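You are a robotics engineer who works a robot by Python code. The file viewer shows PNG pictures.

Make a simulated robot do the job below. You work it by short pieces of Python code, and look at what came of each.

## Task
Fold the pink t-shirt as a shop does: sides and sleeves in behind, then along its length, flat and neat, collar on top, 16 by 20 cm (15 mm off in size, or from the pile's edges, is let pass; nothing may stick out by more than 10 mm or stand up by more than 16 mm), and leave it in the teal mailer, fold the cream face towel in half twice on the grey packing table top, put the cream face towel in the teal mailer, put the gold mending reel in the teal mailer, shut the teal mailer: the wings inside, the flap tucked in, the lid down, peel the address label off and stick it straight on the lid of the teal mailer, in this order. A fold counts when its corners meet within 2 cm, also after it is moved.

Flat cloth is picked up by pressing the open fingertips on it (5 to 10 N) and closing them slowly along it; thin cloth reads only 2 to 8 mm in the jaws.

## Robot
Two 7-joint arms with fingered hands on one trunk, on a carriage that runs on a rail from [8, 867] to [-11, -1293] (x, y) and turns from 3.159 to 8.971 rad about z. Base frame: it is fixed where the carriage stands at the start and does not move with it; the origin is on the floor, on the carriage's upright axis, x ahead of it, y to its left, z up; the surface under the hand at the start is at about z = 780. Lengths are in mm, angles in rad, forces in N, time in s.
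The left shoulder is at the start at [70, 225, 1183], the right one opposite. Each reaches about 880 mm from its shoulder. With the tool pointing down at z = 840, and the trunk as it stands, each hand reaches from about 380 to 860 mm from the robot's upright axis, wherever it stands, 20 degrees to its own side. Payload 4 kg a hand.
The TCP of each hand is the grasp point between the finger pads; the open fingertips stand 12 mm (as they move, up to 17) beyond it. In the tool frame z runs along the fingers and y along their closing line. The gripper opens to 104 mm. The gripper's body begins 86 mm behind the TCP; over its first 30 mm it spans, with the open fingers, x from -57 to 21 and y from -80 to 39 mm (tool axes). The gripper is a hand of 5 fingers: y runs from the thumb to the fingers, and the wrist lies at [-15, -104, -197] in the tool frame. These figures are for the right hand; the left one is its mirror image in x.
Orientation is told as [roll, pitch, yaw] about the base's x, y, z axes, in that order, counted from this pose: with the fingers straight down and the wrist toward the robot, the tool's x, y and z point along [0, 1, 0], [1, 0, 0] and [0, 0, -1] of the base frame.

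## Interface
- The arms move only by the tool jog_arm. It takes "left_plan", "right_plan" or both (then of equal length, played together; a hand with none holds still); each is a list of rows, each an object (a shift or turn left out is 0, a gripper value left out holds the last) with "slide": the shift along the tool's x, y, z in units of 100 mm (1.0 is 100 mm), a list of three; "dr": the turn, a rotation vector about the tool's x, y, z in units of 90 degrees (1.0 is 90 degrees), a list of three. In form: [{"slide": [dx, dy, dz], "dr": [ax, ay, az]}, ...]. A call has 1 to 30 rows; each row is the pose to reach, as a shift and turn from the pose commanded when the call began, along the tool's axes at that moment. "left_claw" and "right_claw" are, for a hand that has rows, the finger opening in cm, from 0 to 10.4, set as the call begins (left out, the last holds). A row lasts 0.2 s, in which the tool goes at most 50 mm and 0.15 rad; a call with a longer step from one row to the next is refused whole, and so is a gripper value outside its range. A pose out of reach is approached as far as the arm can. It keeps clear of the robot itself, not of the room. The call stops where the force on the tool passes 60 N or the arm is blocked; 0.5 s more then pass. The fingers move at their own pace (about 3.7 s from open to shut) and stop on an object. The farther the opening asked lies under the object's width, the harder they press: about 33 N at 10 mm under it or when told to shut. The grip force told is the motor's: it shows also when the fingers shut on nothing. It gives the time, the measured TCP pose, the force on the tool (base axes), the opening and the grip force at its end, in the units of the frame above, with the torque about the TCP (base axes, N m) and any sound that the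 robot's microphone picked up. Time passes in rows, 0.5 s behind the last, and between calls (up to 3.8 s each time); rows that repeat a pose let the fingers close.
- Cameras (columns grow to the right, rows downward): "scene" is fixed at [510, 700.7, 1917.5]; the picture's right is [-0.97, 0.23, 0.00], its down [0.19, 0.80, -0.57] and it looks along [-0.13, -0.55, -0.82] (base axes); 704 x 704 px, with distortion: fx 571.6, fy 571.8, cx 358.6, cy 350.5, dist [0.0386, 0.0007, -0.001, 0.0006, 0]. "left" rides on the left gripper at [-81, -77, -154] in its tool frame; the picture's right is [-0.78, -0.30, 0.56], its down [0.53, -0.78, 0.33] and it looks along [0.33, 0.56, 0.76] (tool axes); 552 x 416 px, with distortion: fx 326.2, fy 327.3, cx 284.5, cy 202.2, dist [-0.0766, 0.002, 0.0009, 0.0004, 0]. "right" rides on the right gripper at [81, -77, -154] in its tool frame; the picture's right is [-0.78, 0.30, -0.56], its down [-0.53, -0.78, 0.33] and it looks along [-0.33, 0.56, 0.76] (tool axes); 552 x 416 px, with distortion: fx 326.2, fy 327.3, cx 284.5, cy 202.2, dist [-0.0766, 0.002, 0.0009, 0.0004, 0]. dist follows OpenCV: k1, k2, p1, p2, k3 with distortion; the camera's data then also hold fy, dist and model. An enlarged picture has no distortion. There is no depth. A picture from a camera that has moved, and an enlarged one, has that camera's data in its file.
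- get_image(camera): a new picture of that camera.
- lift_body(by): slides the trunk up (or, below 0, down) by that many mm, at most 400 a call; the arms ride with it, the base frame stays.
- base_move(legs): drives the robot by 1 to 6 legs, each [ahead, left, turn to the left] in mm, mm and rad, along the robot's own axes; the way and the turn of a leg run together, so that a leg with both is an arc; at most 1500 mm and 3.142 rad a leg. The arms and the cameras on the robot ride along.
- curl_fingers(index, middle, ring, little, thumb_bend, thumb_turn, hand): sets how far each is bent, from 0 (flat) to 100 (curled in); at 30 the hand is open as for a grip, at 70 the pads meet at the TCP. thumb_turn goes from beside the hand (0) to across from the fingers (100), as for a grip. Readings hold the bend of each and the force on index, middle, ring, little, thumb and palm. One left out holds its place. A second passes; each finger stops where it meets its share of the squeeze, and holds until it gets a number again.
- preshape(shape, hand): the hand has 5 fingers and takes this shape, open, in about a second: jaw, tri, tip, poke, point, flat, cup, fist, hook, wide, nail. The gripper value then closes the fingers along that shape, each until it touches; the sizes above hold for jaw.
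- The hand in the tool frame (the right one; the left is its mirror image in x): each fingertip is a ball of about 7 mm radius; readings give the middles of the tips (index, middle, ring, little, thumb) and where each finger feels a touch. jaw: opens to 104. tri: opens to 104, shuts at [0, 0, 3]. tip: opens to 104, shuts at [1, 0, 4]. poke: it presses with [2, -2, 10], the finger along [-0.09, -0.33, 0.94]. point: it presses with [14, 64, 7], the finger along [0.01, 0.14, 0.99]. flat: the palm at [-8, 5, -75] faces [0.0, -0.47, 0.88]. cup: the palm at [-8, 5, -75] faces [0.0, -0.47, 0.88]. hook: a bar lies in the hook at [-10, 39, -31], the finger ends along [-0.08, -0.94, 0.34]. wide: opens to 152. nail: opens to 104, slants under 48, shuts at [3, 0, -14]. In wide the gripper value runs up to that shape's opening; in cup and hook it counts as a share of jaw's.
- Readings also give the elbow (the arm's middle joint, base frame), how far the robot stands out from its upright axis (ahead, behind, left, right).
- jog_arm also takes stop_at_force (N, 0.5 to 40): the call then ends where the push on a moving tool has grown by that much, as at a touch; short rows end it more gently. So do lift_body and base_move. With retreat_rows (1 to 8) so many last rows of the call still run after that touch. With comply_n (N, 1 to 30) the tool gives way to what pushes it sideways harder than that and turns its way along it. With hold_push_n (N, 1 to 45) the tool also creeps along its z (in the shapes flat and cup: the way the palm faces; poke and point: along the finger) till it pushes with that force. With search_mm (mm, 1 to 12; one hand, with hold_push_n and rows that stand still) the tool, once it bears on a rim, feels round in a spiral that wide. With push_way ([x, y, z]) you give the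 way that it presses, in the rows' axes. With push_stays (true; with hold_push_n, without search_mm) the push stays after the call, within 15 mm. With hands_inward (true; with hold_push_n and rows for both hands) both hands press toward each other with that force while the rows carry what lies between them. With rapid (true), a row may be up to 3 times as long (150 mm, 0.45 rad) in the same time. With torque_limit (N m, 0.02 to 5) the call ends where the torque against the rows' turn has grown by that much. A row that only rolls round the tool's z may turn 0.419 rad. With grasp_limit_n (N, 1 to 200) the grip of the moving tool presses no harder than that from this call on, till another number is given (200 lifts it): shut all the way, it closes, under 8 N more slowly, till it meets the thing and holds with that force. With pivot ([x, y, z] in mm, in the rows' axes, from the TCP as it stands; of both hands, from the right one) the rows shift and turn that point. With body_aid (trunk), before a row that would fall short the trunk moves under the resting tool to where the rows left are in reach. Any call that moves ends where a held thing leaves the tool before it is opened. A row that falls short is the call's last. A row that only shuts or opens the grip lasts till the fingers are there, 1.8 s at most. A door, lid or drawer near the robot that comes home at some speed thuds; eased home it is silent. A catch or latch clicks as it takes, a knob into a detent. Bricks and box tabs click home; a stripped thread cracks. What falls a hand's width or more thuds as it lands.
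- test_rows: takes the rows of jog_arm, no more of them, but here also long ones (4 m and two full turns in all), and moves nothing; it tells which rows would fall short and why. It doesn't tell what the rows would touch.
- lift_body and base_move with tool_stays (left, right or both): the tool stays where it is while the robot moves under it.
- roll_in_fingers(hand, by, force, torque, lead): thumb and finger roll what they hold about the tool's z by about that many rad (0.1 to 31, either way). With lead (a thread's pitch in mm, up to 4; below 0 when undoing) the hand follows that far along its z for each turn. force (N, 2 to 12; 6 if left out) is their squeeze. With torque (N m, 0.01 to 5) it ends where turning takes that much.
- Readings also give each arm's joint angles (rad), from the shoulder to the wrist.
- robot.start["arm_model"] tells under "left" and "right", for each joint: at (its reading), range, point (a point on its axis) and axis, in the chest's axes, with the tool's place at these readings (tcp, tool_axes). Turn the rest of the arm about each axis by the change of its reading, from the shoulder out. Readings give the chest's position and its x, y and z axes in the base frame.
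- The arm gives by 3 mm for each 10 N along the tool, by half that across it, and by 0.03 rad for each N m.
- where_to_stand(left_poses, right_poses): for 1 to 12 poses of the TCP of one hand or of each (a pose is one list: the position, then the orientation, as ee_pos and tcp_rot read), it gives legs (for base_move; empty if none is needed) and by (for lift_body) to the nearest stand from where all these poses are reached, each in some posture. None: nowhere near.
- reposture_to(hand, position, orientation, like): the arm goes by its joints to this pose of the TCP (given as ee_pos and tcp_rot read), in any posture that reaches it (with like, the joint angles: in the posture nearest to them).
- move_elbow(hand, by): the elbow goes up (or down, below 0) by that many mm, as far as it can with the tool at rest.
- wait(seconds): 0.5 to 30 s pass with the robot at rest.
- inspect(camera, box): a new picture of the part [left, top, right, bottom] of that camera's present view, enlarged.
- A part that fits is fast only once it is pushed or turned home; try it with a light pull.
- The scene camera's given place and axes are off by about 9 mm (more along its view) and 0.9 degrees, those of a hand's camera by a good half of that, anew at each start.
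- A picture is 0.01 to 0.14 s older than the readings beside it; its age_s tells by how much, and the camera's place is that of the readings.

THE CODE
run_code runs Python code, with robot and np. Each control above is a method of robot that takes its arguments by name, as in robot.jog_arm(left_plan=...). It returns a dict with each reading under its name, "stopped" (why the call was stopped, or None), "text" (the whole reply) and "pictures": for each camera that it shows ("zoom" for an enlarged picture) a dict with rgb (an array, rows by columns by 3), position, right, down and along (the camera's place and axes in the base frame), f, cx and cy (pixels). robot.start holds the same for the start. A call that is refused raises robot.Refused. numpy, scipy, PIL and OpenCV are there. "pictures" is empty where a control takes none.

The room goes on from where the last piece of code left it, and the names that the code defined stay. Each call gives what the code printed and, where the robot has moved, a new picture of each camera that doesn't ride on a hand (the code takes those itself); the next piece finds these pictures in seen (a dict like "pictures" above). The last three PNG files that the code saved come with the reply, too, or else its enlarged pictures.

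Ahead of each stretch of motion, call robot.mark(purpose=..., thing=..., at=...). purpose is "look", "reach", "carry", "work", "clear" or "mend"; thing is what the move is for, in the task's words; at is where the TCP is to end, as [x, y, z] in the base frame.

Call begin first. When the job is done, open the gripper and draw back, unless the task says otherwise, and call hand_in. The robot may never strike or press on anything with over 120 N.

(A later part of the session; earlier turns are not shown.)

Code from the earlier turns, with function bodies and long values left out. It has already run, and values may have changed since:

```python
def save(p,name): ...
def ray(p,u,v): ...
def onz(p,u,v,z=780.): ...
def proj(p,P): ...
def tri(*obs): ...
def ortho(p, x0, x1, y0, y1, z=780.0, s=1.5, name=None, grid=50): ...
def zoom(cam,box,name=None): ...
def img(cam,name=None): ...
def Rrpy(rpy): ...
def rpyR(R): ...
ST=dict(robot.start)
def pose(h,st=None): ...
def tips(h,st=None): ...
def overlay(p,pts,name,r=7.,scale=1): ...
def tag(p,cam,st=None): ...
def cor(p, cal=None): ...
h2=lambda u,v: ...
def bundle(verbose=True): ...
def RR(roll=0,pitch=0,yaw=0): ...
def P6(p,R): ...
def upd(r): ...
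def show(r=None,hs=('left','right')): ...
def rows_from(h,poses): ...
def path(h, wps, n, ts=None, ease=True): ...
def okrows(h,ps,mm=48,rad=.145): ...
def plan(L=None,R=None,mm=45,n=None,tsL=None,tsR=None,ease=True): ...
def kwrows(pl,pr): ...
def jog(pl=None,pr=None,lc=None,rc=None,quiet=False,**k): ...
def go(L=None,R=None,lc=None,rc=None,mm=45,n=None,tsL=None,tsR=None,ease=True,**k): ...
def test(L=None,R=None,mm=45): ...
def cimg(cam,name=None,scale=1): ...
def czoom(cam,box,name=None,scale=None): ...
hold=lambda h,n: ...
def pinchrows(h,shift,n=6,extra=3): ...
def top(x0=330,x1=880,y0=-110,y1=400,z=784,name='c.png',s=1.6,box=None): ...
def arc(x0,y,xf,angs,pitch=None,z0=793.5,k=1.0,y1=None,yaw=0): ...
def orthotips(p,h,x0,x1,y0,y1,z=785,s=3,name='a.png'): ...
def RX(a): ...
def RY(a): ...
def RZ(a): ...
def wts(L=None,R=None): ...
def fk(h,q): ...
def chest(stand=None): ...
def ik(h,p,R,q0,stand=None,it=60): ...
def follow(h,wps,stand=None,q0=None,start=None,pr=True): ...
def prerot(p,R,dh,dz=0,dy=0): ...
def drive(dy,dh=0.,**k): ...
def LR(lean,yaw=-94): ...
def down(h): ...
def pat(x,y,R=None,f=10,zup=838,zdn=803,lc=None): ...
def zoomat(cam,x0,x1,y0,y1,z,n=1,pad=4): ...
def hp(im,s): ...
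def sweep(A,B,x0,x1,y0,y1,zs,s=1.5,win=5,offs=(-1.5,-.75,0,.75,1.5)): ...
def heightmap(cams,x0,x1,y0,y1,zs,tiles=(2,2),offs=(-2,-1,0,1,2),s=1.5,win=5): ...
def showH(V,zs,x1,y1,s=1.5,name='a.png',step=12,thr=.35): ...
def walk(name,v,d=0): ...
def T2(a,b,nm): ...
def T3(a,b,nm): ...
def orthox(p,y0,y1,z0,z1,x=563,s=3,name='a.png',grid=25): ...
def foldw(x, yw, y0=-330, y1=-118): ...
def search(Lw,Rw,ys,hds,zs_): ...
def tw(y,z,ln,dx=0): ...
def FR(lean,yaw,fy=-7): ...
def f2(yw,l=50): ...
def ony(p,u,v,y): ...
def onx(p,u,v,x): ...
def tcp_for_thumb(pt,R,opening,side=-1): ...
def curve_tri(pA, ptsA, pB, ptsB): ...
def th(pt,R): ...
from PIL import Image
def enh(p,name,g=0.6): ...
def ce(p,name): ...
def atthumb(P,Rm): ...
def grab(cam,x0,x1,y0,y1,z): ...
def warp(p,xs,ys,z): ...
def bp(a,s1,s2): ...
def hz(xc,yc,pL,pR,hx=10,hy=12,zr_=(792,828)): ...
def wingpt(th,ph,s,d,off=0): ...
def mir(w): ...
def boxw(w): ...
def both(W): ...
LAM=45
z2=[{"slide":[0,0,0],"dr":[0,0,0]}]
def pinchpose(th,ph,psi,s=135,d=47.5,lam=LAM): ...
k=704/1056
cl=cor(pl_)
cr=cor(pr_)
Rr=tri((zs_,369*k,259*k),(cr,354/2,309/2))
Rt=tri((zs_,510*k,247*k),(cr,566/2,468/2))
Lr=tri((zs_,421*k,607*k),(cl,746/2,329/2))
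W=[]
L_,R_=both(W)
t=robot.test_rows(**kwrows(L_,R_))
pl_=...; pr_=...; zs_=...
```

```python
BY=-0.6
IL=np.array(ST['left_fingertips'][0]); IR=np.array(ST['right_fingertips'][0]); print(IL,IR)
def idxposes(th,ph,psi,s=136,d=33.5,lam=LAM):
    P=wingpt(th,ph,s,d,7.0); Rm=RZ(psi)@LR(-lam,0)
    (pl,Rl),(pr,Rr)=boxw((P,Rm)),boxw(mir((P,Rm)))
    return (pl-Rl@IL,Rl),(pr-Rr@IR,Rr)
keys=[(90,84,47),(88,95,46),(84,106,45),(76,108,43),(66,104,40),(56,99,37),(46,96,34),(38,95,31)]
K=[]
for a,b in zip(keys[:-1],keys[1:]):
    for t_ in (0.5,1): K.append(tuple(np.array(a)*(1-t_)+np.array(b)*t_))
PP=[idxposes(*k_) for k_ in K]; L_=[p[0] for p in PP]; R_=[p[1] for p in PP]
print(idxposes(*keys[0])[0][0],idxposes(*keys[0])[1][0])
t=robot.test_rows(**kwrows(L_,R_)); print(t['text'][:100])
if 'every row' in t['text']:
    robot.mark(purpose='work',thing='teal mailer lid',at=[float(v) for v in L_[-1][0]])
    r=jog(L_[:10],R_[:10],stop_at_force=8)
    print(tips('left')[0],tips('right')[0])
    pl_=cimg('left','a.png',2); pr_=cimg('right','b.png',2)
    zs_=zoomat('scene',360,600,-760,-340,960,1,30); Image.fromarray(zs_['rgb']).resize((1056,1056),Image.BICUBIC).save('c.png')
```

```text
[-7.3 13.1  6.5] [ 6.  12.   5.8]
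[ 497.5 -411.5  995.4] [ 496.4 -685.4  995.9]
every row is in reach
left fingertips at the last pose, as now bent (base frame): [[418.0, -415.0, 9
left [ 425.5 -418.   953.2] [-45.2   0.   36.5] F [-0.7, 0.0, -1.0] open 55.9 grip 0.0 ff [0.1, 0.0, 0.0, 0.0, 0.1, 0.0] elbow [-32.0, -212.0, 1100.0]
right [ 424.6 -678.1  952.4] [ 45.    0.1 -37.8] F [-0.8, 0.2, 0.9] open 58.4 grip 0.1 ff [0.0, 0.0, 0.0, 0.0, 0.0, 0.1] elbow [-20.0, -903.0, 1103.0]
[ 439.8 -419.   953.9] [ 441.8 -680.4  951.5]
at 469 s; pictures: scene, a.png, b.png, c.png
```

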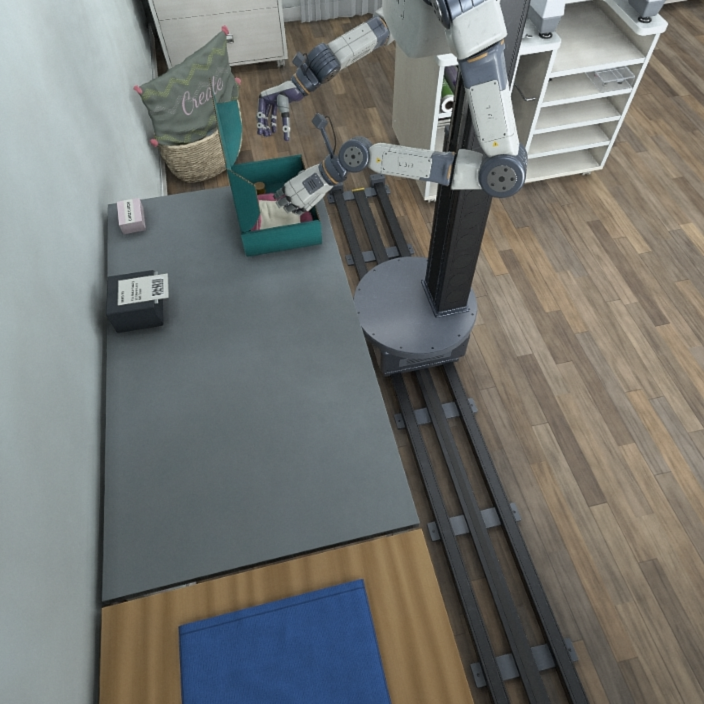

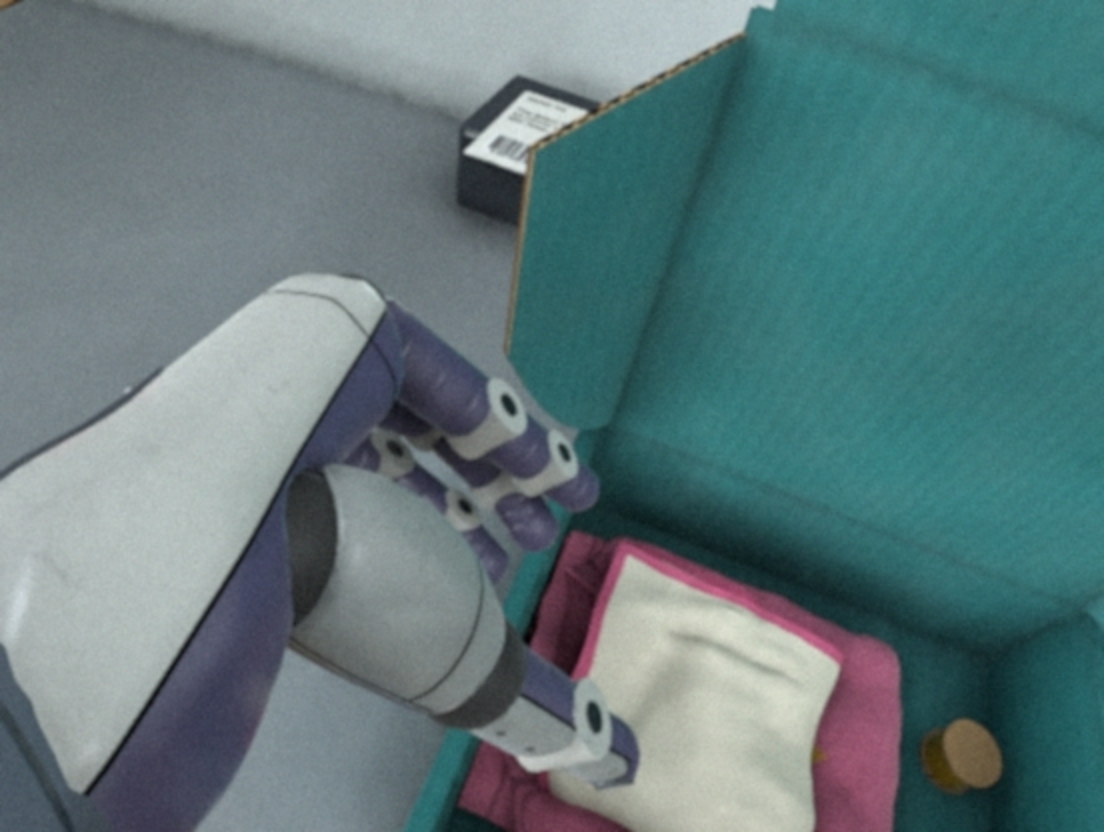

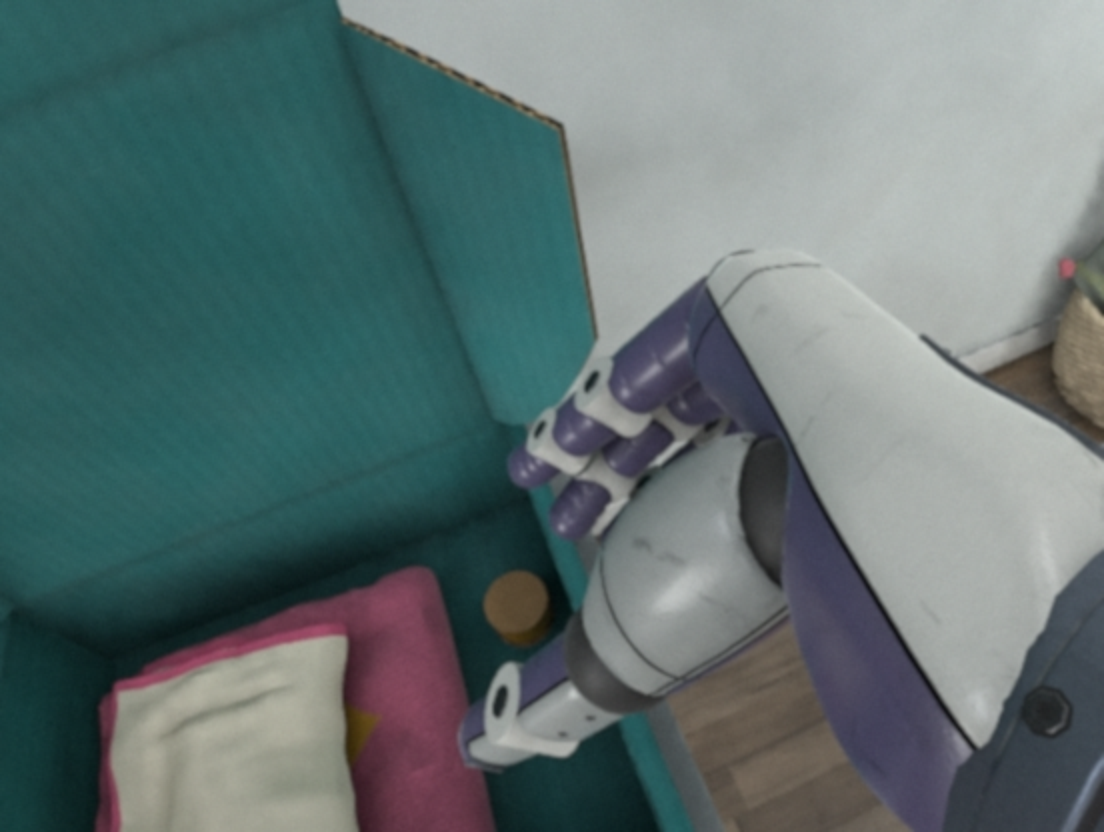

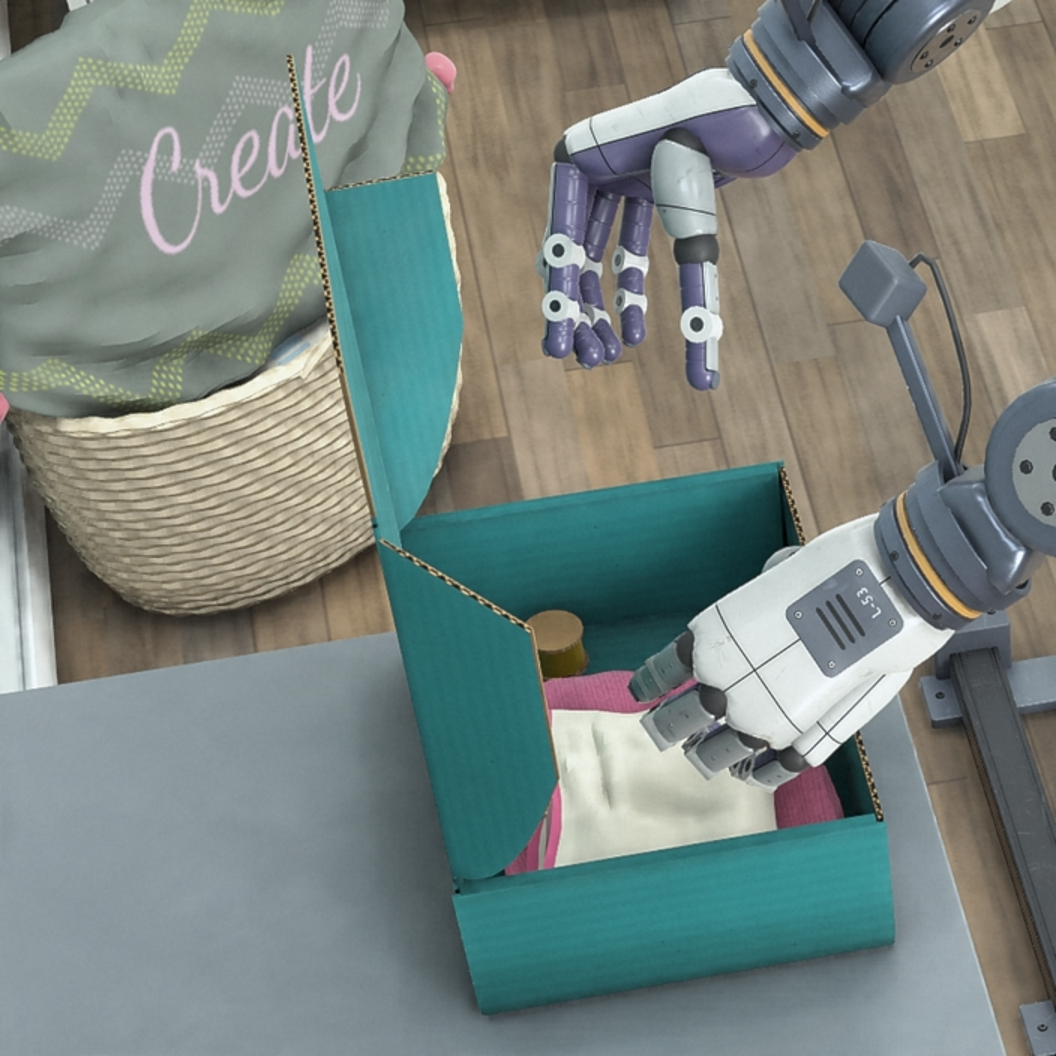

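```python
k=704/1056; cl=cor(pl_); cr=cor(pr_)
print('front-left top',onz(zs_,886*k,821*k,860),'bottom',onz(zs_,893*k,943*k,781),'back-left bottom',onz(zs_,483*k,1015*k,781))
print('front-right top',onz(zs_,783*k,463*k,860))
Rr=tri((zs_,328*k,190*k),(cr,343/2,20/2)); Rt=tri((zs_,437*k,172*k),(cr,562/2,125/2))
Lr=tri((zs_,382*k,542*k),(cl,745/2,37/2)); Lt=tri((zs_,530*k,629*k),(cl,531/2,150/2))
print(Rr,Rt,Lr,Lt)
print('phiR',np.degrees(np.arctan2(Rr[0][0]-Rt[0][0],Rr[0][1]-Rt[0][1])),'phiL',np.degrees(np.arctan2(Lr[0][0]-Lt[0][0],Lt[0][1]-Lr[0][1])))
for y in (-630,-640,-650): print('flap top R',ony(zs_,290*k,56*k,y))
print('flap top L',ony(zs_,338*k,365*k,-460))
# reach check
def flappose(y,ph,pit,r=52,xc=540.,zc=1057.):
    Rm=RR(0,-pit,0); P=np.array([xc-r*np.sin(np.radians(ph)),y,zc+r*np.cos(np.radians(ph))])
    return (P-Rm@np.array([0,0,3.]),Rm)
Wf=[(np.array([470,-640,1120.]),RR(0,-25,0)),(np.array([520,-600,1160.]),RR(0,-25,0))]+[flappose(-600,ph,25+ph*60/112) for ph in (0,40,80,112)]
_=follow('right',Wf)
THT=np.array([0,-27.,3.])
def bpose(th,ph,s=148,d=50,psi=-18,lam=45,k=1.0):
    Rm=RY((th-90)*k)@RZ(psi)@LR(-lam,0)
    return (wingpt(th,ph,s,d,8.0)-Rm@THT,Rm)
for lam in (45,60):
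  for k_ in (1.0,0.7):
    print(lam,k_)
    _=follow('left',[boxw(bpose(th,ph,lam=lam,k=k_)) for th,ph in [(88,45),(88,96),(70,96),(50,96),(30,92)]])
```

```text
front-left top [ 338.3 -407.7  860. ] bottom [ 340.  -405.9  781. ] back-left bottom [ 543.7 -407.4  781. ]
front-right top [ 336.3 -681.9  860. ]
(array([ 534.6, -674.6, 1053.3]), [0.9, 0.9]) (array([ 483.6, -717.5, 1028.6]), [1.6, 1.6]) (array([ 539. , -420.1, 1050.9]), [0.4, 0.4]) (array([ 485.5, -378.6, 1027.2]), [1.3, 1.3])
phiR 49.96477081831836 phiL 52.16387924206753
flap top R [ 536.4 -630.  1143.7]
flap top R [ 536.7 -640.  1137.9]
flap top R [ 537.  -650.  1132.2]
flap top L [ 541.2 -460.  1109.3]
right [ 470. -640. 1120.] err 185.1 q [0.19, 0.43, -0.77, 2.11, -0.36, -1.46, 0.84] elb [ 137. -904. 1100.] wr [ 329. -662. 1188.]
right [ 520. -600. 1160.] err 57.6 q [0.35, 0.17, -0.71, 2.11, -0.35, -1.52, 0.67] elb [ 194. -819. 1095.] wr [ 359. -611. 1275.]
right [ 538.7 -600.  1111.7] err 0.0 q [0.29, 0.18, -0.7, 2.07, -0.38, -1.35, 0.72] elb [ 176. -824. 1088.] wr [ 361. -615. 1246.]
right [ 504.4 -600.  1098.9] err 0.0 q [0.04, 0.28, -0.81, 2.08, -0.96, -0.99, 1.1] elb [  92. -854. 1077.] wr [ 290. -615. 1159.]
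right [ 486.  -600.  1067.2] err 0.0 q [-0.02, 0.33, -0.92, 1.8, -1.74, -0.97, 1.81] elb [  71. -869. 1079.] wr [ 264. -615. 1045.]
right [ 488.8 -600.  1037.8] err 0.0 q [0.12, 0.29, -1.06, 1.41, -2.07, -1.3, 2.21] elb [ 113. -855. 1079.] wr [ 283. -615.  951.]
45 1.0
left [ 537.8 -384.7 1009.9] err 0.0 q [0.76, 0.93, -1.22, 1.51, 2.08, -0.5, -0.19] elb [ 221.  -63. 1252.] wr [ 482. -209. 1137.]
left [ 516.6 -422.8 1009.2] err 0.0 q [0.78, 0.92, -1.3, 1.62, 1.91, -0.39, 0.0] elb [ 225.  -64. 1253.] wr [ 461. -247. 1136.]
left [ 471.9 -422.3  992.8] err 0.0 q [0.35, 0.95, -0.98, 1.77, 1.98, -0.18, -0.49] elb [ 150.  -56. 1213.] wr [ 380. -246. 1096.]
left [ 431.  -421.9  959.4] err 0.0 q [-0.23, 0.56, -0.31, 1.72, 2.11, -0.48, -1.34] elb [  19. -148. 1119.] wr [ 309. -246. 1024.]
left [ 404.1 -418.1  914.3] err 0.0 q [-0.31, 0.21, -0.0, 1.45, 2.21, -0.95, -1.99] elb [ -15. -252. 1083.] wr [ 268. -242.  933.]
45 0.7
left [ 537.8 -384.7 1009.6] err 0.0 q [0.75, 0.93, -1.21, 1.5, 2.07, -0.51, -0.18] elb [ 222.  -64. 1251.] wr [ 484. -209. 1137.]
left [ 516.6 -422.8 1008.9] err 0.0 q [0.77, 0.92, -1.28, 1.61, 1.9, -0.4, 0.02] elb [ 225.  -65. 1252.] wr [ 462. -247. 1137.]
left [ 472.9 -422.3  990.2] err 0.0 q [0.49, 0.98, -1.13, 1.76, 1.91, -0.19, -0.28] elb [ 171.  -52. 1230.] wr [ 392. -247. 1103.]
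left [ 434.4 -421.9  955.1] err 0.0 q [-0.07, 0.76, -0.56, 1.75, 2.05, -0.31, -0.96] elb [  67.  -97. 1152.] wr [ 329. -246. 1044.]
left [ 410.9 -418.2  909.7] err 0.0 q [-0.28, 0.41, -0.19, 1.57, 2.14, -0.65, -1.57] elb [  -2. -193. 1099.] wr [ 287. -242.  970.]
60 1.0
left [ 538.  -384.3 1009.3] err 0.0 q [1.32, 0.81, -2.23, 1.31, 0.56, 0.67, 1.87] elb [ 302.  -89. 1333.] wr [ 493. -182. 1093.]
left [ 516.7 -422.3 1008.6] err 0.0 q [1.23, 0.84, -2.08, 1.44, 0.49, 0.52, 1.86] elb [ 290.  -83. 1318.] wr [ 472. -220. 1093.]
left [ 472.3 -421.9  992.2] err 0.0 q [0.87, 0.96, -1.72, 1.56, 0.53, 0.49, 1.33] elb [ 225.  -56. 1268.] wr [ 403. -219. 1058.]
left [ 431.5 -421.5  959. ] err 0.0 q [0.53, 0.94, -1.48, 1.52, 0.57, 0.68, 0.83] elb [ 178.  -61. 1221.] wr [ 345. -219.  996.]
left [ 404.7 -417.6  914.2] err 0.0 q [0.36, 0.8, -1.4, 1.26, 0.5, 1.02, 0.51] elb [ 159.  -93. 1173.] wr [ 310. -215.  919.]
60 0.7
left [ 538.  -384.3 1009. ] err 0.0 q [1.33, 0.8, -2.24, 1.31, 0.57, 0.67, 1.88] elb [ 304.  -91. 1335.] wr [ 494. -182. 1093.]
left [ 516.8 -422.3 1008.3] err 0.0 q [1.24, 0.84, -2.09, 1.43, 0.5, 0.52, 1.87] elb [ 291.  -84. 1320.] wr [ 472. -220. 1093.]
left [ 473.2 -421.9  989.6] err 0.0 q [0.95, 0.95, -1.8, 1.55, 0.51, 0.47, 1.47] elb [ 237.  -59. 1278.] wr [ 412. -219. 1062.]
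left [ 434.8 -421.5  954.6] err 0.0 q [0.63, 0.95, -1.57, 1.53, 0.56, 0.58, 1.06] elb [ 193.  -59. 1233.] wr [ 358. -219. 1009.]
left [ 411.4 -417.7  909.3] err 0.0 q [0.44, 0.85, -1.47, 1.35, 0.54, 0.81, 0.78] elb [ 171.  -81. 1191.] wr [ 323. -215.  943.]
at 469 s; pictures: none, as the robot has not moved
```

```python
BS=np.array([-19.5,2.5,0]); BY=-0.6
YF=-520.
fp0=flappose(YF,2,25,xc=537.5,zc=1057)
Rq=RR(0,-25,0)
WR=[(np.array([440,-610,1000.]),RX(25)@RR(0,-15,-15)),(np.array([478,-535,1085.]),Rq),(np.array([497,-522,1150.]),Rq),(np.array([523,-520,1152.]),Rq),fp0]
b0=boxw(bpose(88,45)); bpre=(b0[0]+np.array([0,32,0.]),b0[1])
WL=[(np.array([440,-335,985.]),RZ(15)@LR(-45,0)),(np.array([500,-330,1005.]),RZ(-10)@LR(-45,0)),bpre]
pr=plan(None,WR,24)[1]; pl=plan(WL,None,24)[0]; print(len(pl),len(pr))
pl=pl+[pl[-1]]*(len(pr)-len(pl))
Wf=[flappose(YF,ph,25+(ph-2)*55/104,xc=537.5) for ph in np.linspace(2,106,11)[1:]]
t=robot.test_rows(**kwrows(pl,pr)); print(t['text'][:200])
_=follow('right',WR+Wf[2::3]+Wf[-1:])
```

```text
12 28
every row is in reach
left fingertips at the last pose, as now bent (base frame): [[543.0, -363.0, 1010.0], [543.0, -348.0, 1000.0], [544.0, -333.0, 990.0], [551.0, -314.0, 988.0], [482.0, -328.0, 100
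right [ 440. -610. 1000.] err 17.3 q [-0.01, 0.37, -0.72, 2.11, -0.3, -1.21, 1.32] elb [  76. -885. 1085.] wr [ 292. -657. 1152.]
right [ 478. -535. 1085.] err 0.0 q [0.28, 0.15, -0.98, 2.06, -0.57, -1.46, 0.93] elb [ 168. -809. 1084.] wr [ 300. -550. 1220.]
right [ 497. -522. 1150.] err 0.0 q [0.39, 0.03, -0.91, 2.08, -0.51, -1.59, 0.78] elb [ 205. -770. 1096.] wr [ 319. -537. 1285.]
right [ 523. -520. 1152.] err 0.0 q [0.43, 0.01, -0.87, 2.01, -0.47, -1.54, 0.77] elb [ 216. -763. 1102.] wr [ 345. -535. 1287.]
right [ 534.4 -520.  1111.7] err 0.0 q [0.39, 0.05, -0.88, 1.93, -0.49, -1.43, 0.84] elb [ 205. -774. 1096.] wr [ 356. -535. 1246.]
right [ 507.  -520.  1102.8] err 0.0 q [0.26, 0.15, -1.03, 1.95, -0.88, -1.24, 1.09] elb [ 161. -807. 1081.] wr [ 298. -535. 1181.]
right [ 488.1 -520.  1081.1] err 0.0 q [0.19, 0.21, -1.15, 1.81, -1.35, -1.16, 1.48] elb [ 136. -828. 1078.] wr [ 265. -535. 1097.]
right [ 482.9 -520.  1052.7] err 0.0 q [0.22, 0.2, -1.25, 1.51, -1.74, -1.29, 1.88] elb [ 145. -823. 1079.] wr [ 265. -535. 1005.]
right [ 484.6 -520.  1043.2] err 0.0 q [0.25, 0.17, -1.28, 1.38, -1.84, -1.37, 2.0] elb [ 154. -814. 1080.] wr [ 272. -535.  975.]
at 469 s; pictures: scene
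```

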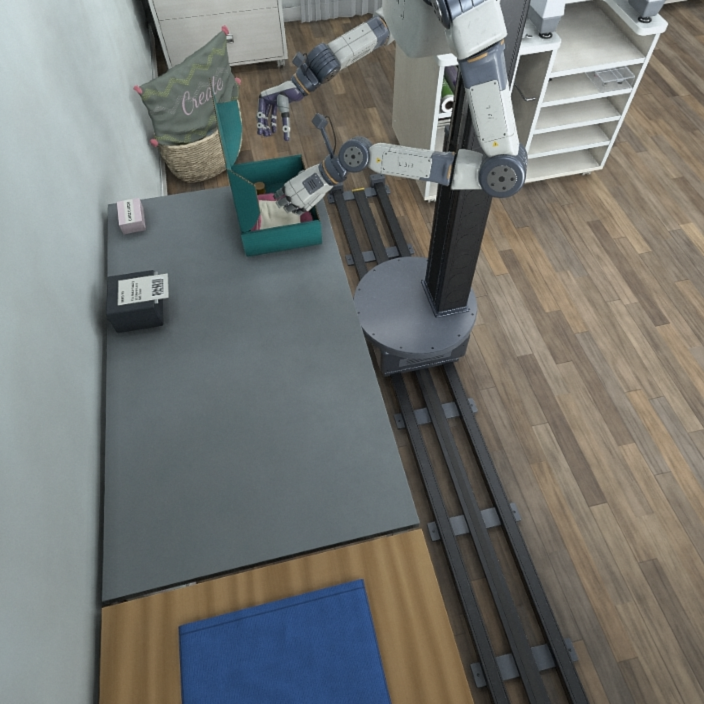

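```python
pr=plan(None,WR,30)[1]; pl=plan(WL,None,24)[0]; pl=pl+[pl[-1]]*(len(pr)-len(pl))
robot.mark(purpose='reach',thing='teal mailer flap',at=[float(v) for v in fp0[0]])
r=jog(pl,pr,lc=40,rc=40)
print(tips('right'),tips('left'))
pl_=cimg('left','a.png',2); pr_=cimg('right','b.png',2)
zs_=zoomat('scene',440,600,-700,-400,1080,1,30); Image.fromarray(zs_['rgb']).resize((1056,1056),Image.BICUBIC).save('c.png')
```

```text
left [ 535.9 -350.9 1009. ] [-44.4  -1.7 -18.9] F [-0.4, -1.1, -0.6] open 40.4 grip 0.0 ff [0.0, 0.0, 0.0, 0.1, 0.1, 0.0] elbow [298.0, -76.0, 1380.0]
right [ 534.  -518.5 1110.3] [ -0.3 -25.    0.1] F [-0.7, -0.3, 0.5] open 40.6 grip 0.0 ff [0.0, 0.0, 0.0, 0.0, 0.1, 0.0] elbow [215.0, -783.0, 1101.0]
[[ 559.8 -512.7 1117.3]
 [ 560.6 -529.6 1118.1]
 [ 558.6 -546.5 1122.2]
 [ 556.2 -560.  1133.7]
 [ 508.8 -519.  1094.6]] [[ 559.4 -366.2 1011.1]
 [ 563.6 -355.6  999.3]
 [ 569.2 -341.7  989.3]
 [ 578.6 -323.7  990.1]
 [ 508.7 -343.3 1006.2]]
at 475 s; pictures: scene, a.png, b.png, c.png
```

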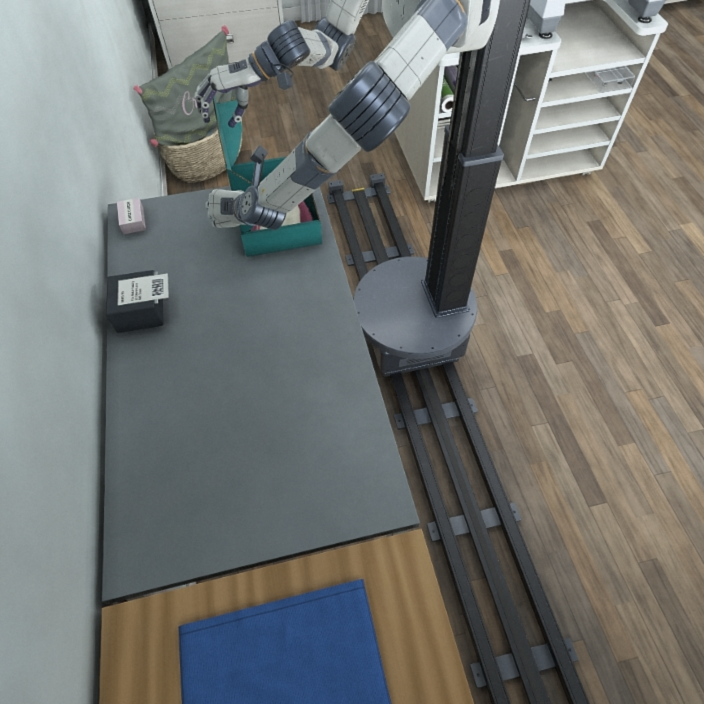

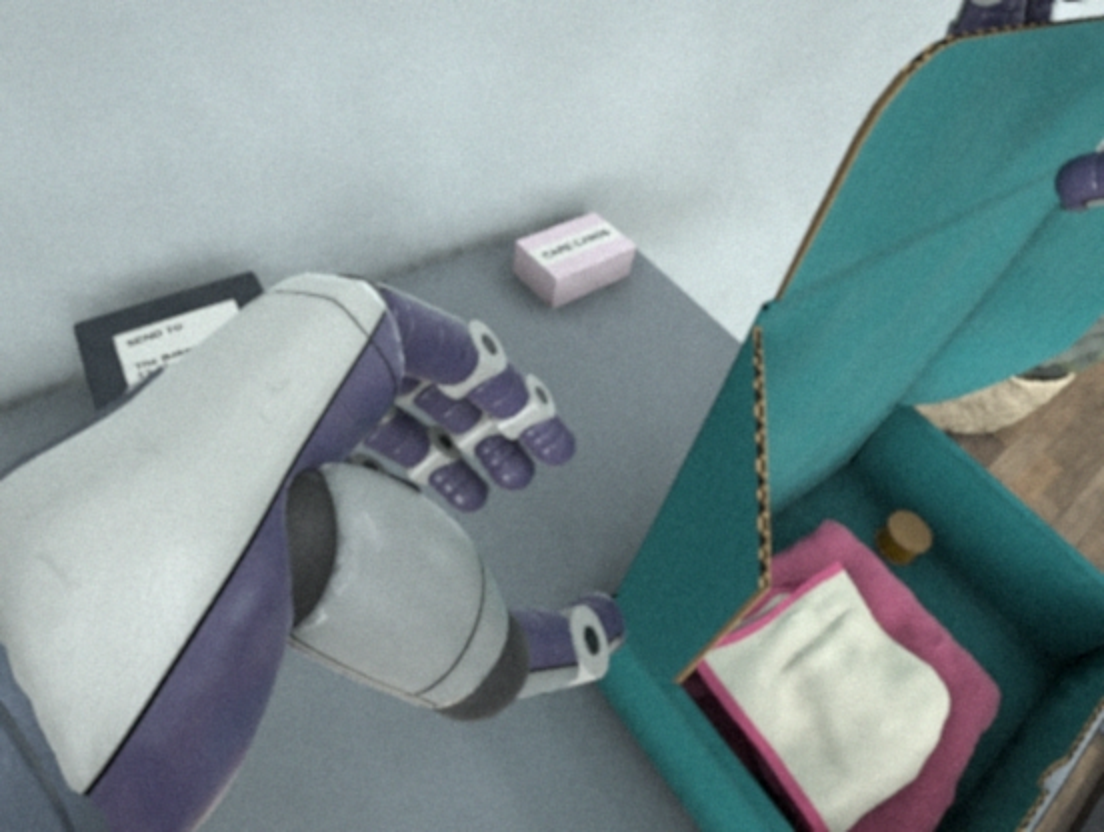

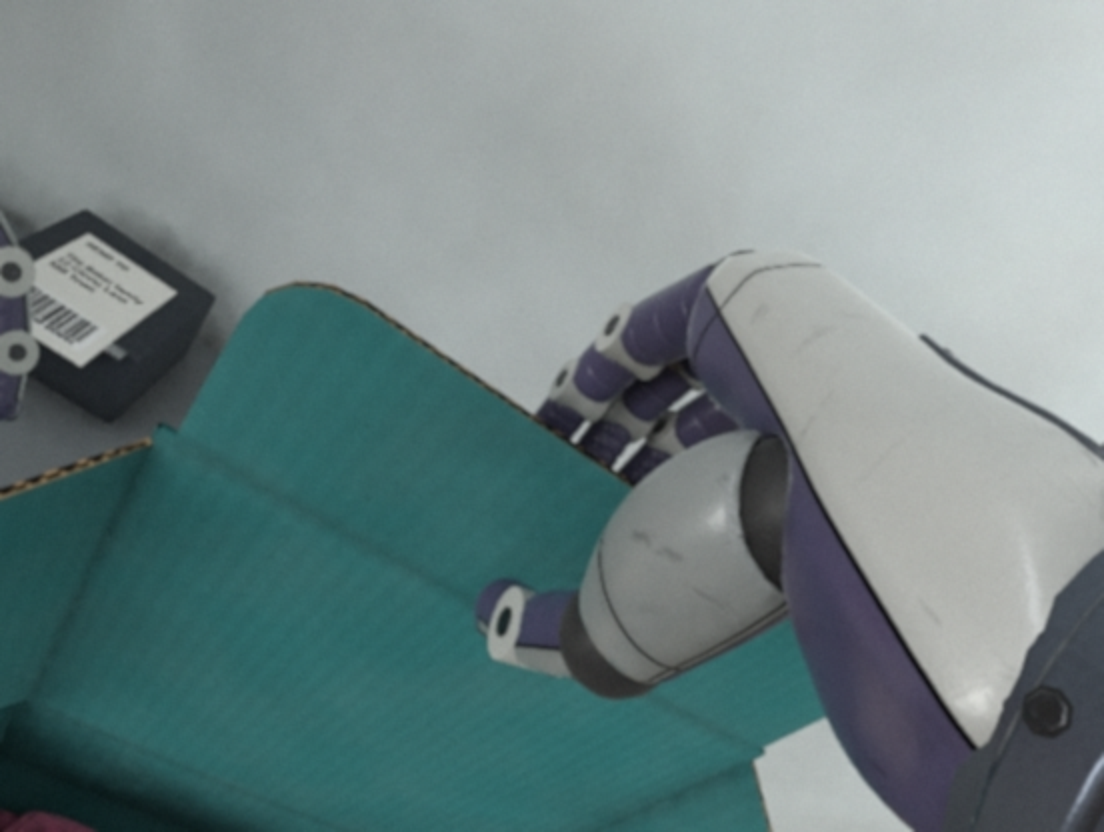

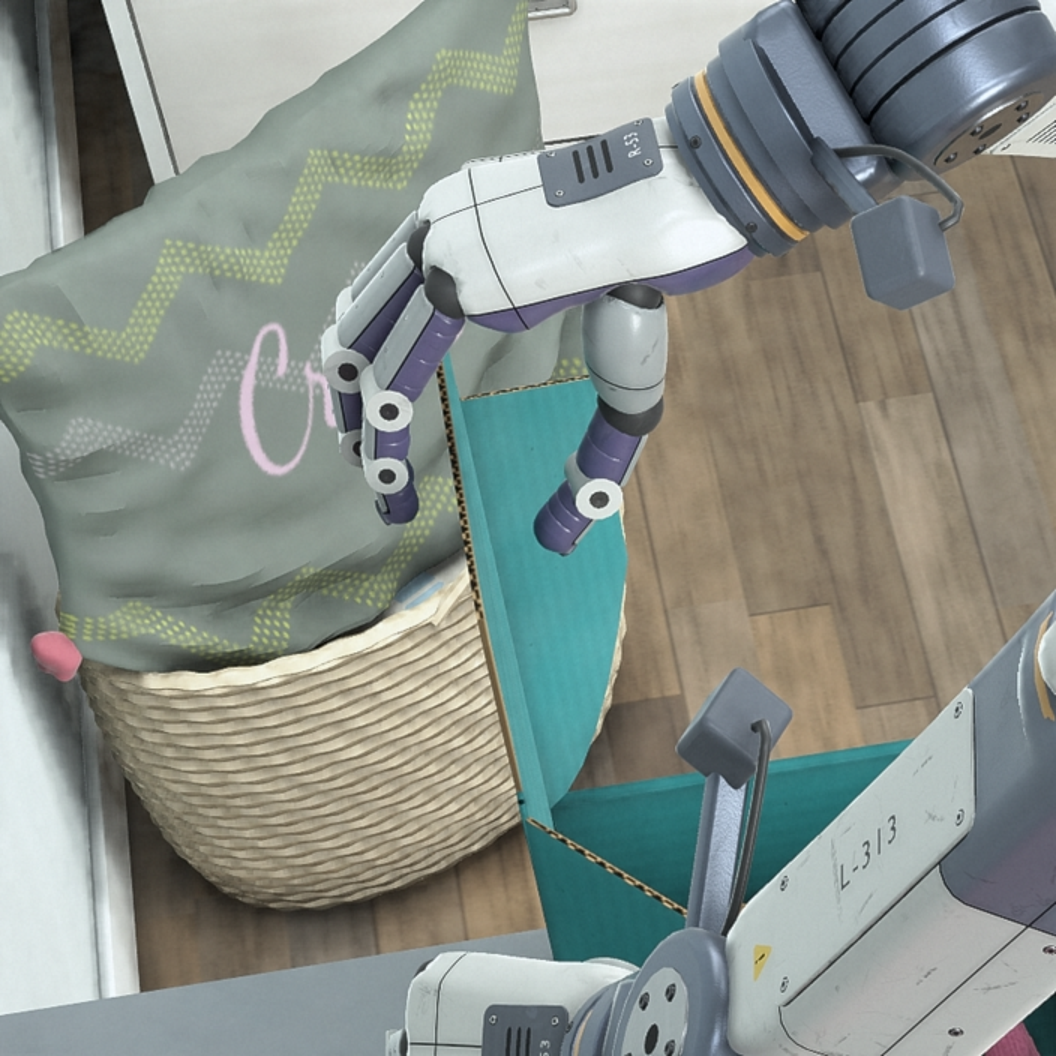

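```python
C=tri((cor(pr_),178/2,432/2),(cor(pl_),778/2,303/2)); print('crease',C)
print('flap top',onx(cor(pr_),450/2,358/2,538))
zc=float(C[0][2])
r=robot.jog_arm(right_plan=z2*2,right_claw=0,grasp_limit_n=7); upd(r); show(r,['right'])
print(tips('right'))
pz=(tips('right')[0][2]+tips('right')[1][2])/4+tips('right')[4][2]/2
rad=pose('right')[0][2]-2.7-zc; print(pz,rad)
robot.mark(purpose='work',thing='teal mailer flap',at=[485,-520,1043])
Wf=[flappose(YF,ph,25+(ph-2)*55/104,r=rad,xc=538.5,zc=zc) for ph in np.linspace(2,106,13)[1:]]
r=jog(None,Wf[:6],stop_at_force=14)
zs_=zoomat('scene',400,600,-700,-400,1000,1,40); Image.fromarray(zs_['rgb']).resize((1056,1056),Image.BICUBIC).save('c.png')
pl_=cimg('left','a.png',2)
```

```text
crease (array([ 540.6, -423.9, 1059.2]), [0.0, 0.0])
flap top [ 538.  -470.4 1132.2]
right [ 533.5 -518.4 1110.7] [ -0.3 -24.9   0.4] F [-0.7, -0.5, 0.2] open 0.3 grip 7.1 ff [2.7, 0.7, 1.9, 1.0, 6.7, 0.0] elbow [216.0, -783.0, 1101.0]
[[ 538.7 -512.2 1109.4]
 [ 539.7 -529.9 1108. ]
 [ 538.1 -545.5 1112.4]
 [ 537.1 -561.3 1125.5]
 [ 525.5 -518.9 1104.2]]
1106.4452470771057 48.76213361453438
STOPPED: stopped in row 6 (right hand): the force on the tool changed by as much as was asked; the commanded pose now lies on the row's line, as far along as the tool got
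right [ 499.5 -519.3 1103.8] [  0.2 -47.7   0.4] F [-1.3, -0.3, 3.5] open 1.4 grip 6.4 ff [5.1, 1.2, 2.4, 2.6, 10.9, 0.1] elbow [163.0, -824.0, 1085.0]
at 480 s; pictures: scene, c.png, a.png
```

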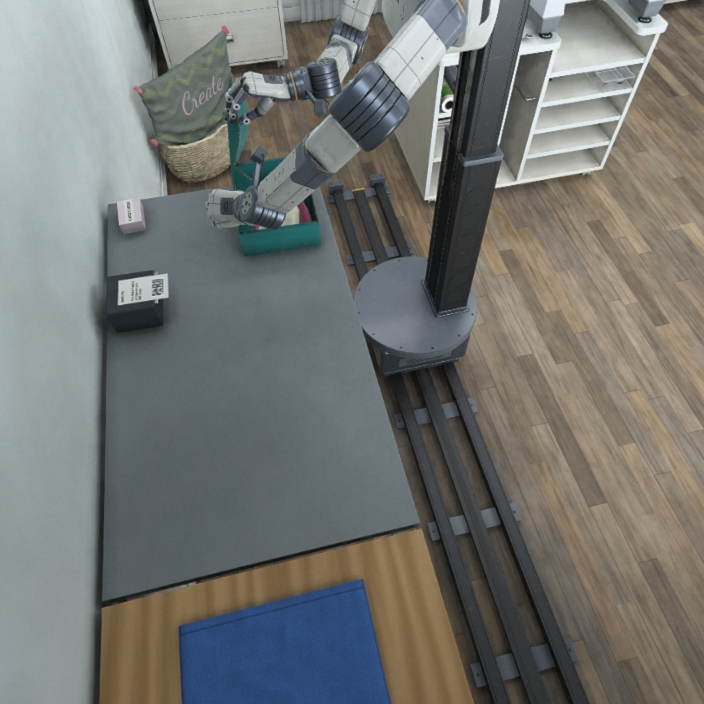

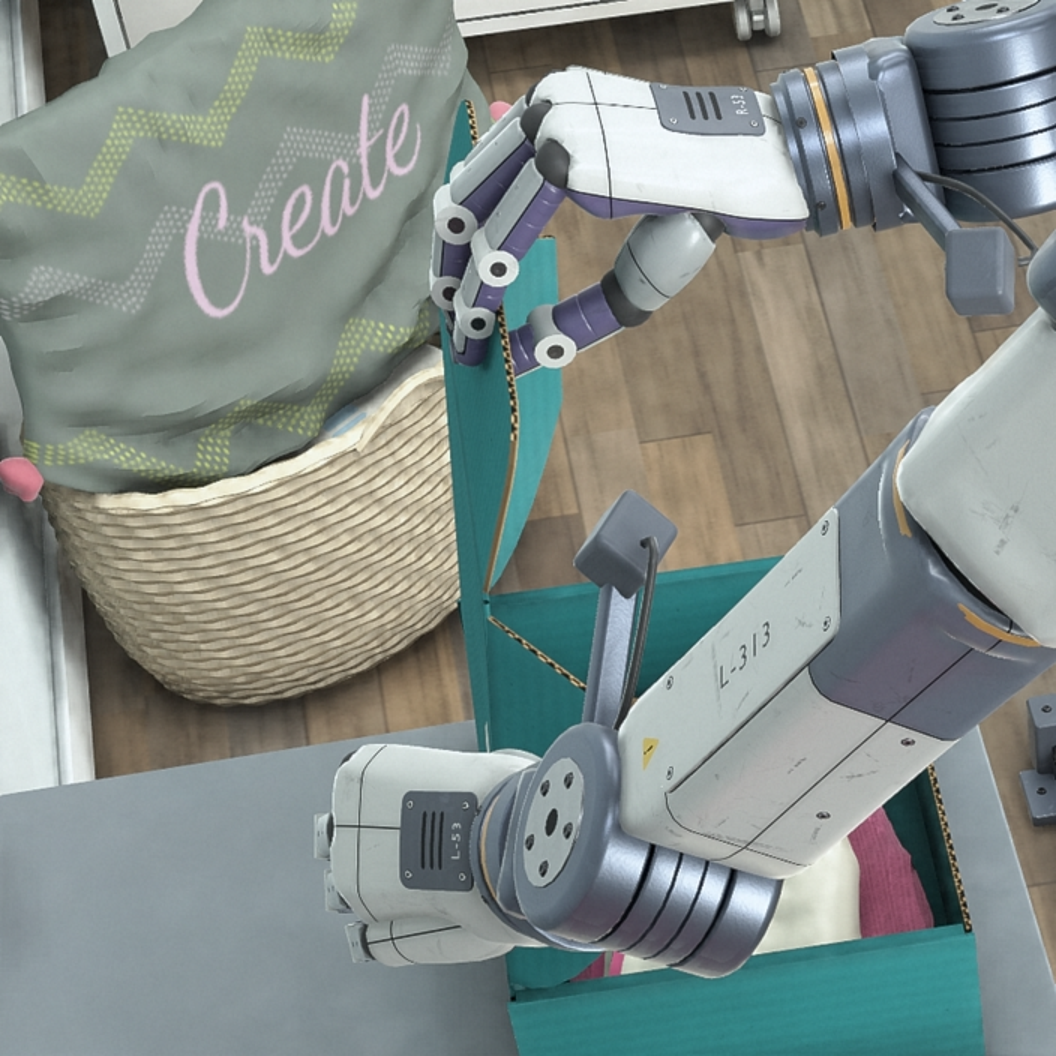

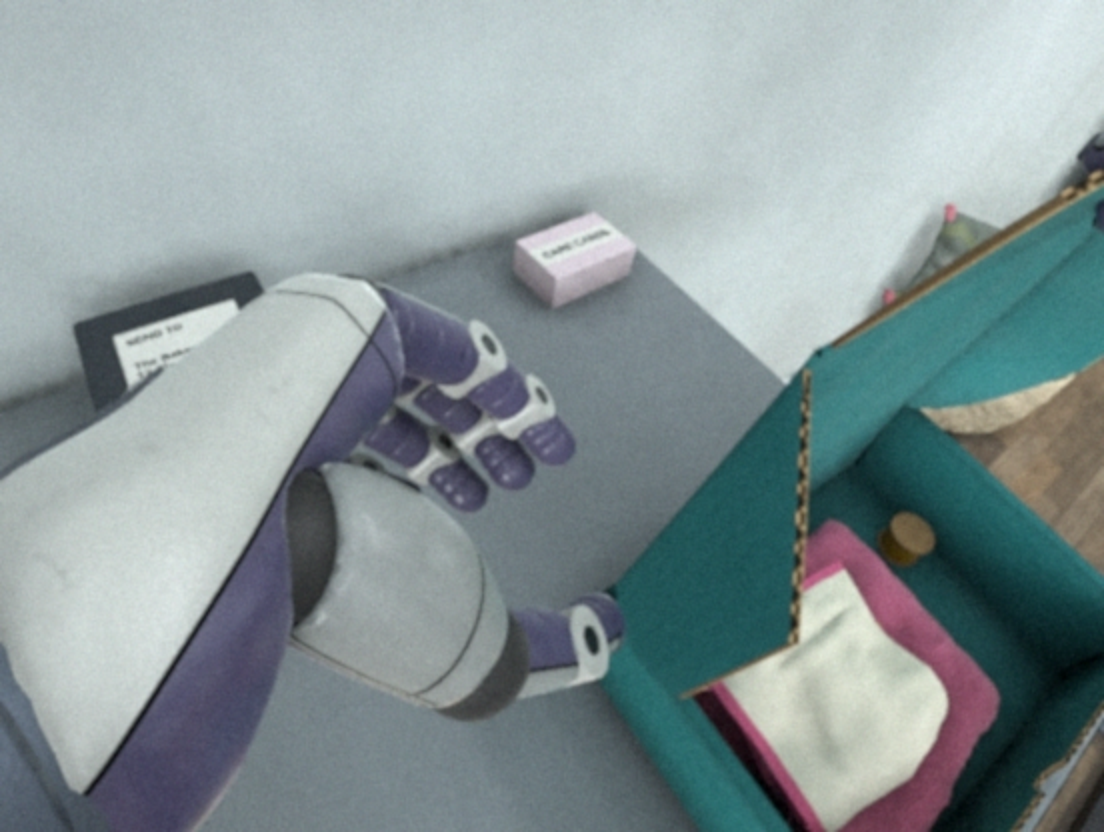

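```python
k=704/1056
C=tri((zs_,490*k,597*k),(cor(pl_),832/2,345/2)); print('crease',C)
print('front-left top',onz(zs_,975*k,927*k,860),'back-left top',onz(zs_,511*k,1003*k,860))
for y in (-480,-520): print('flap edge',y,ony(zs_,512*k,390*k,y),ony(zs_,504*k,310*k,y))
print(tips('right'))
pr_=cimg('right','b.png',2)
print(ST['right_force'],ST['right_torque'])
```

```text
crease (array([ 519.1, -418.2, 1063.7]), [0.7, 0.7])
front-left top [ 342.2 -407.9  860. ] back-left top [ 547.8 -411.2  860. ]
flap edge -480 [ 494.6 -480.  1108.1] [ 491.6 -480.  1142. ]
flap edge -520 [ 494.3 -520.  1081. ] [ 491.2 -520.  1116.1]
[[ 505.3 -513.5 1105.8]
 [ 506.3 -530.4 1104.9]
 [ 504.9 -546.  1106.1]
 [ 498.5 -562.3 1120. ]
 [ 495.7 -520.1 1095.4]]
[-1.3, -0.3, 3.5] [-0.08, 0.28, 0.22]
at 480 s; pictures: b.png
```

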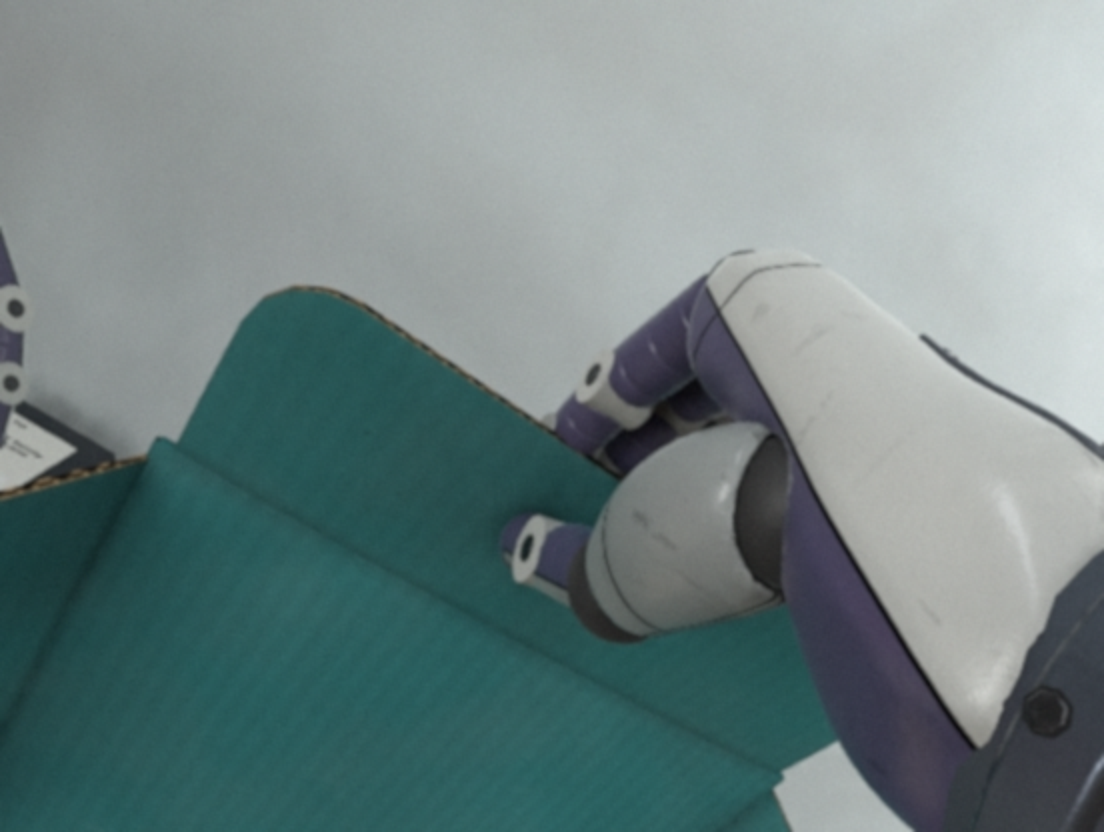

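```python
r=robot.jog_arm(right_plan=z2,right_claw=0,grasp_limit_n=13); upd(r); show(r,['right'])
Wf=[]
for t_ in np.linspace(0,1,13)[1:]:
    ph=22+t_*84; Wf.append(flappose(YF,ph,48+t_*32,r=45,xc=518.5+min(1,t_*1.6)*21,zc=1058.7))
print([np.round(w[0]) for w in Wf[:4]])
t=robot.test_rows(**kwrows(None,Wf)); print(t['text'][:60])
r=jog(None,Wf,stop_at_force=22)
zs_=zoomat('scene',400,600,-700,-400,1000,1,40); Image.fromarray(zs_['rgb']).resize((1056,1056),Image.BICUBIC).save('c.png')
pl_=cimg('left','a.png',2); print(tips('right'))
```

```text
right [ 499.2 -519.1 1103.7] [  0.3 -47.7   0.4] F [-1.4, -0.2, 3.8] open 1.6 grip 12.9 ff [8.0, 2.8, 2.9, 2.5, 15.9, 0.0] elbow [163.0, -824.0, 1085.0]
[array([ 497., -520., 1100.]), array([ 495., -520., 1097.]), array([ 494., -520., 1093.]), array([ 493., -520., 1089.])]
every row is in reach
right fingertips at the last pose, as 
right [ 493.1 -519.1 1051.3] [ -1.9 -81.2   1.7] F [-2.1, 1.1, 11.9] open 1.3 grip 12.7 ff [11.3, 8.3, 4.0, 0.1, 12.4, 0.0] elbow [169.0, -813.0, 1085.0]
[[ 497.8 -514.2 1056.8]
 [ 496.9 -529.8 1057.1]
 [ 494.8 -546.4 1056. ]
 [ 480.9 -561.  1061.6]
 [ 494.3 -519.4 1041.1]]
at 483 s; pictures: scene, c.png, a.png
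```

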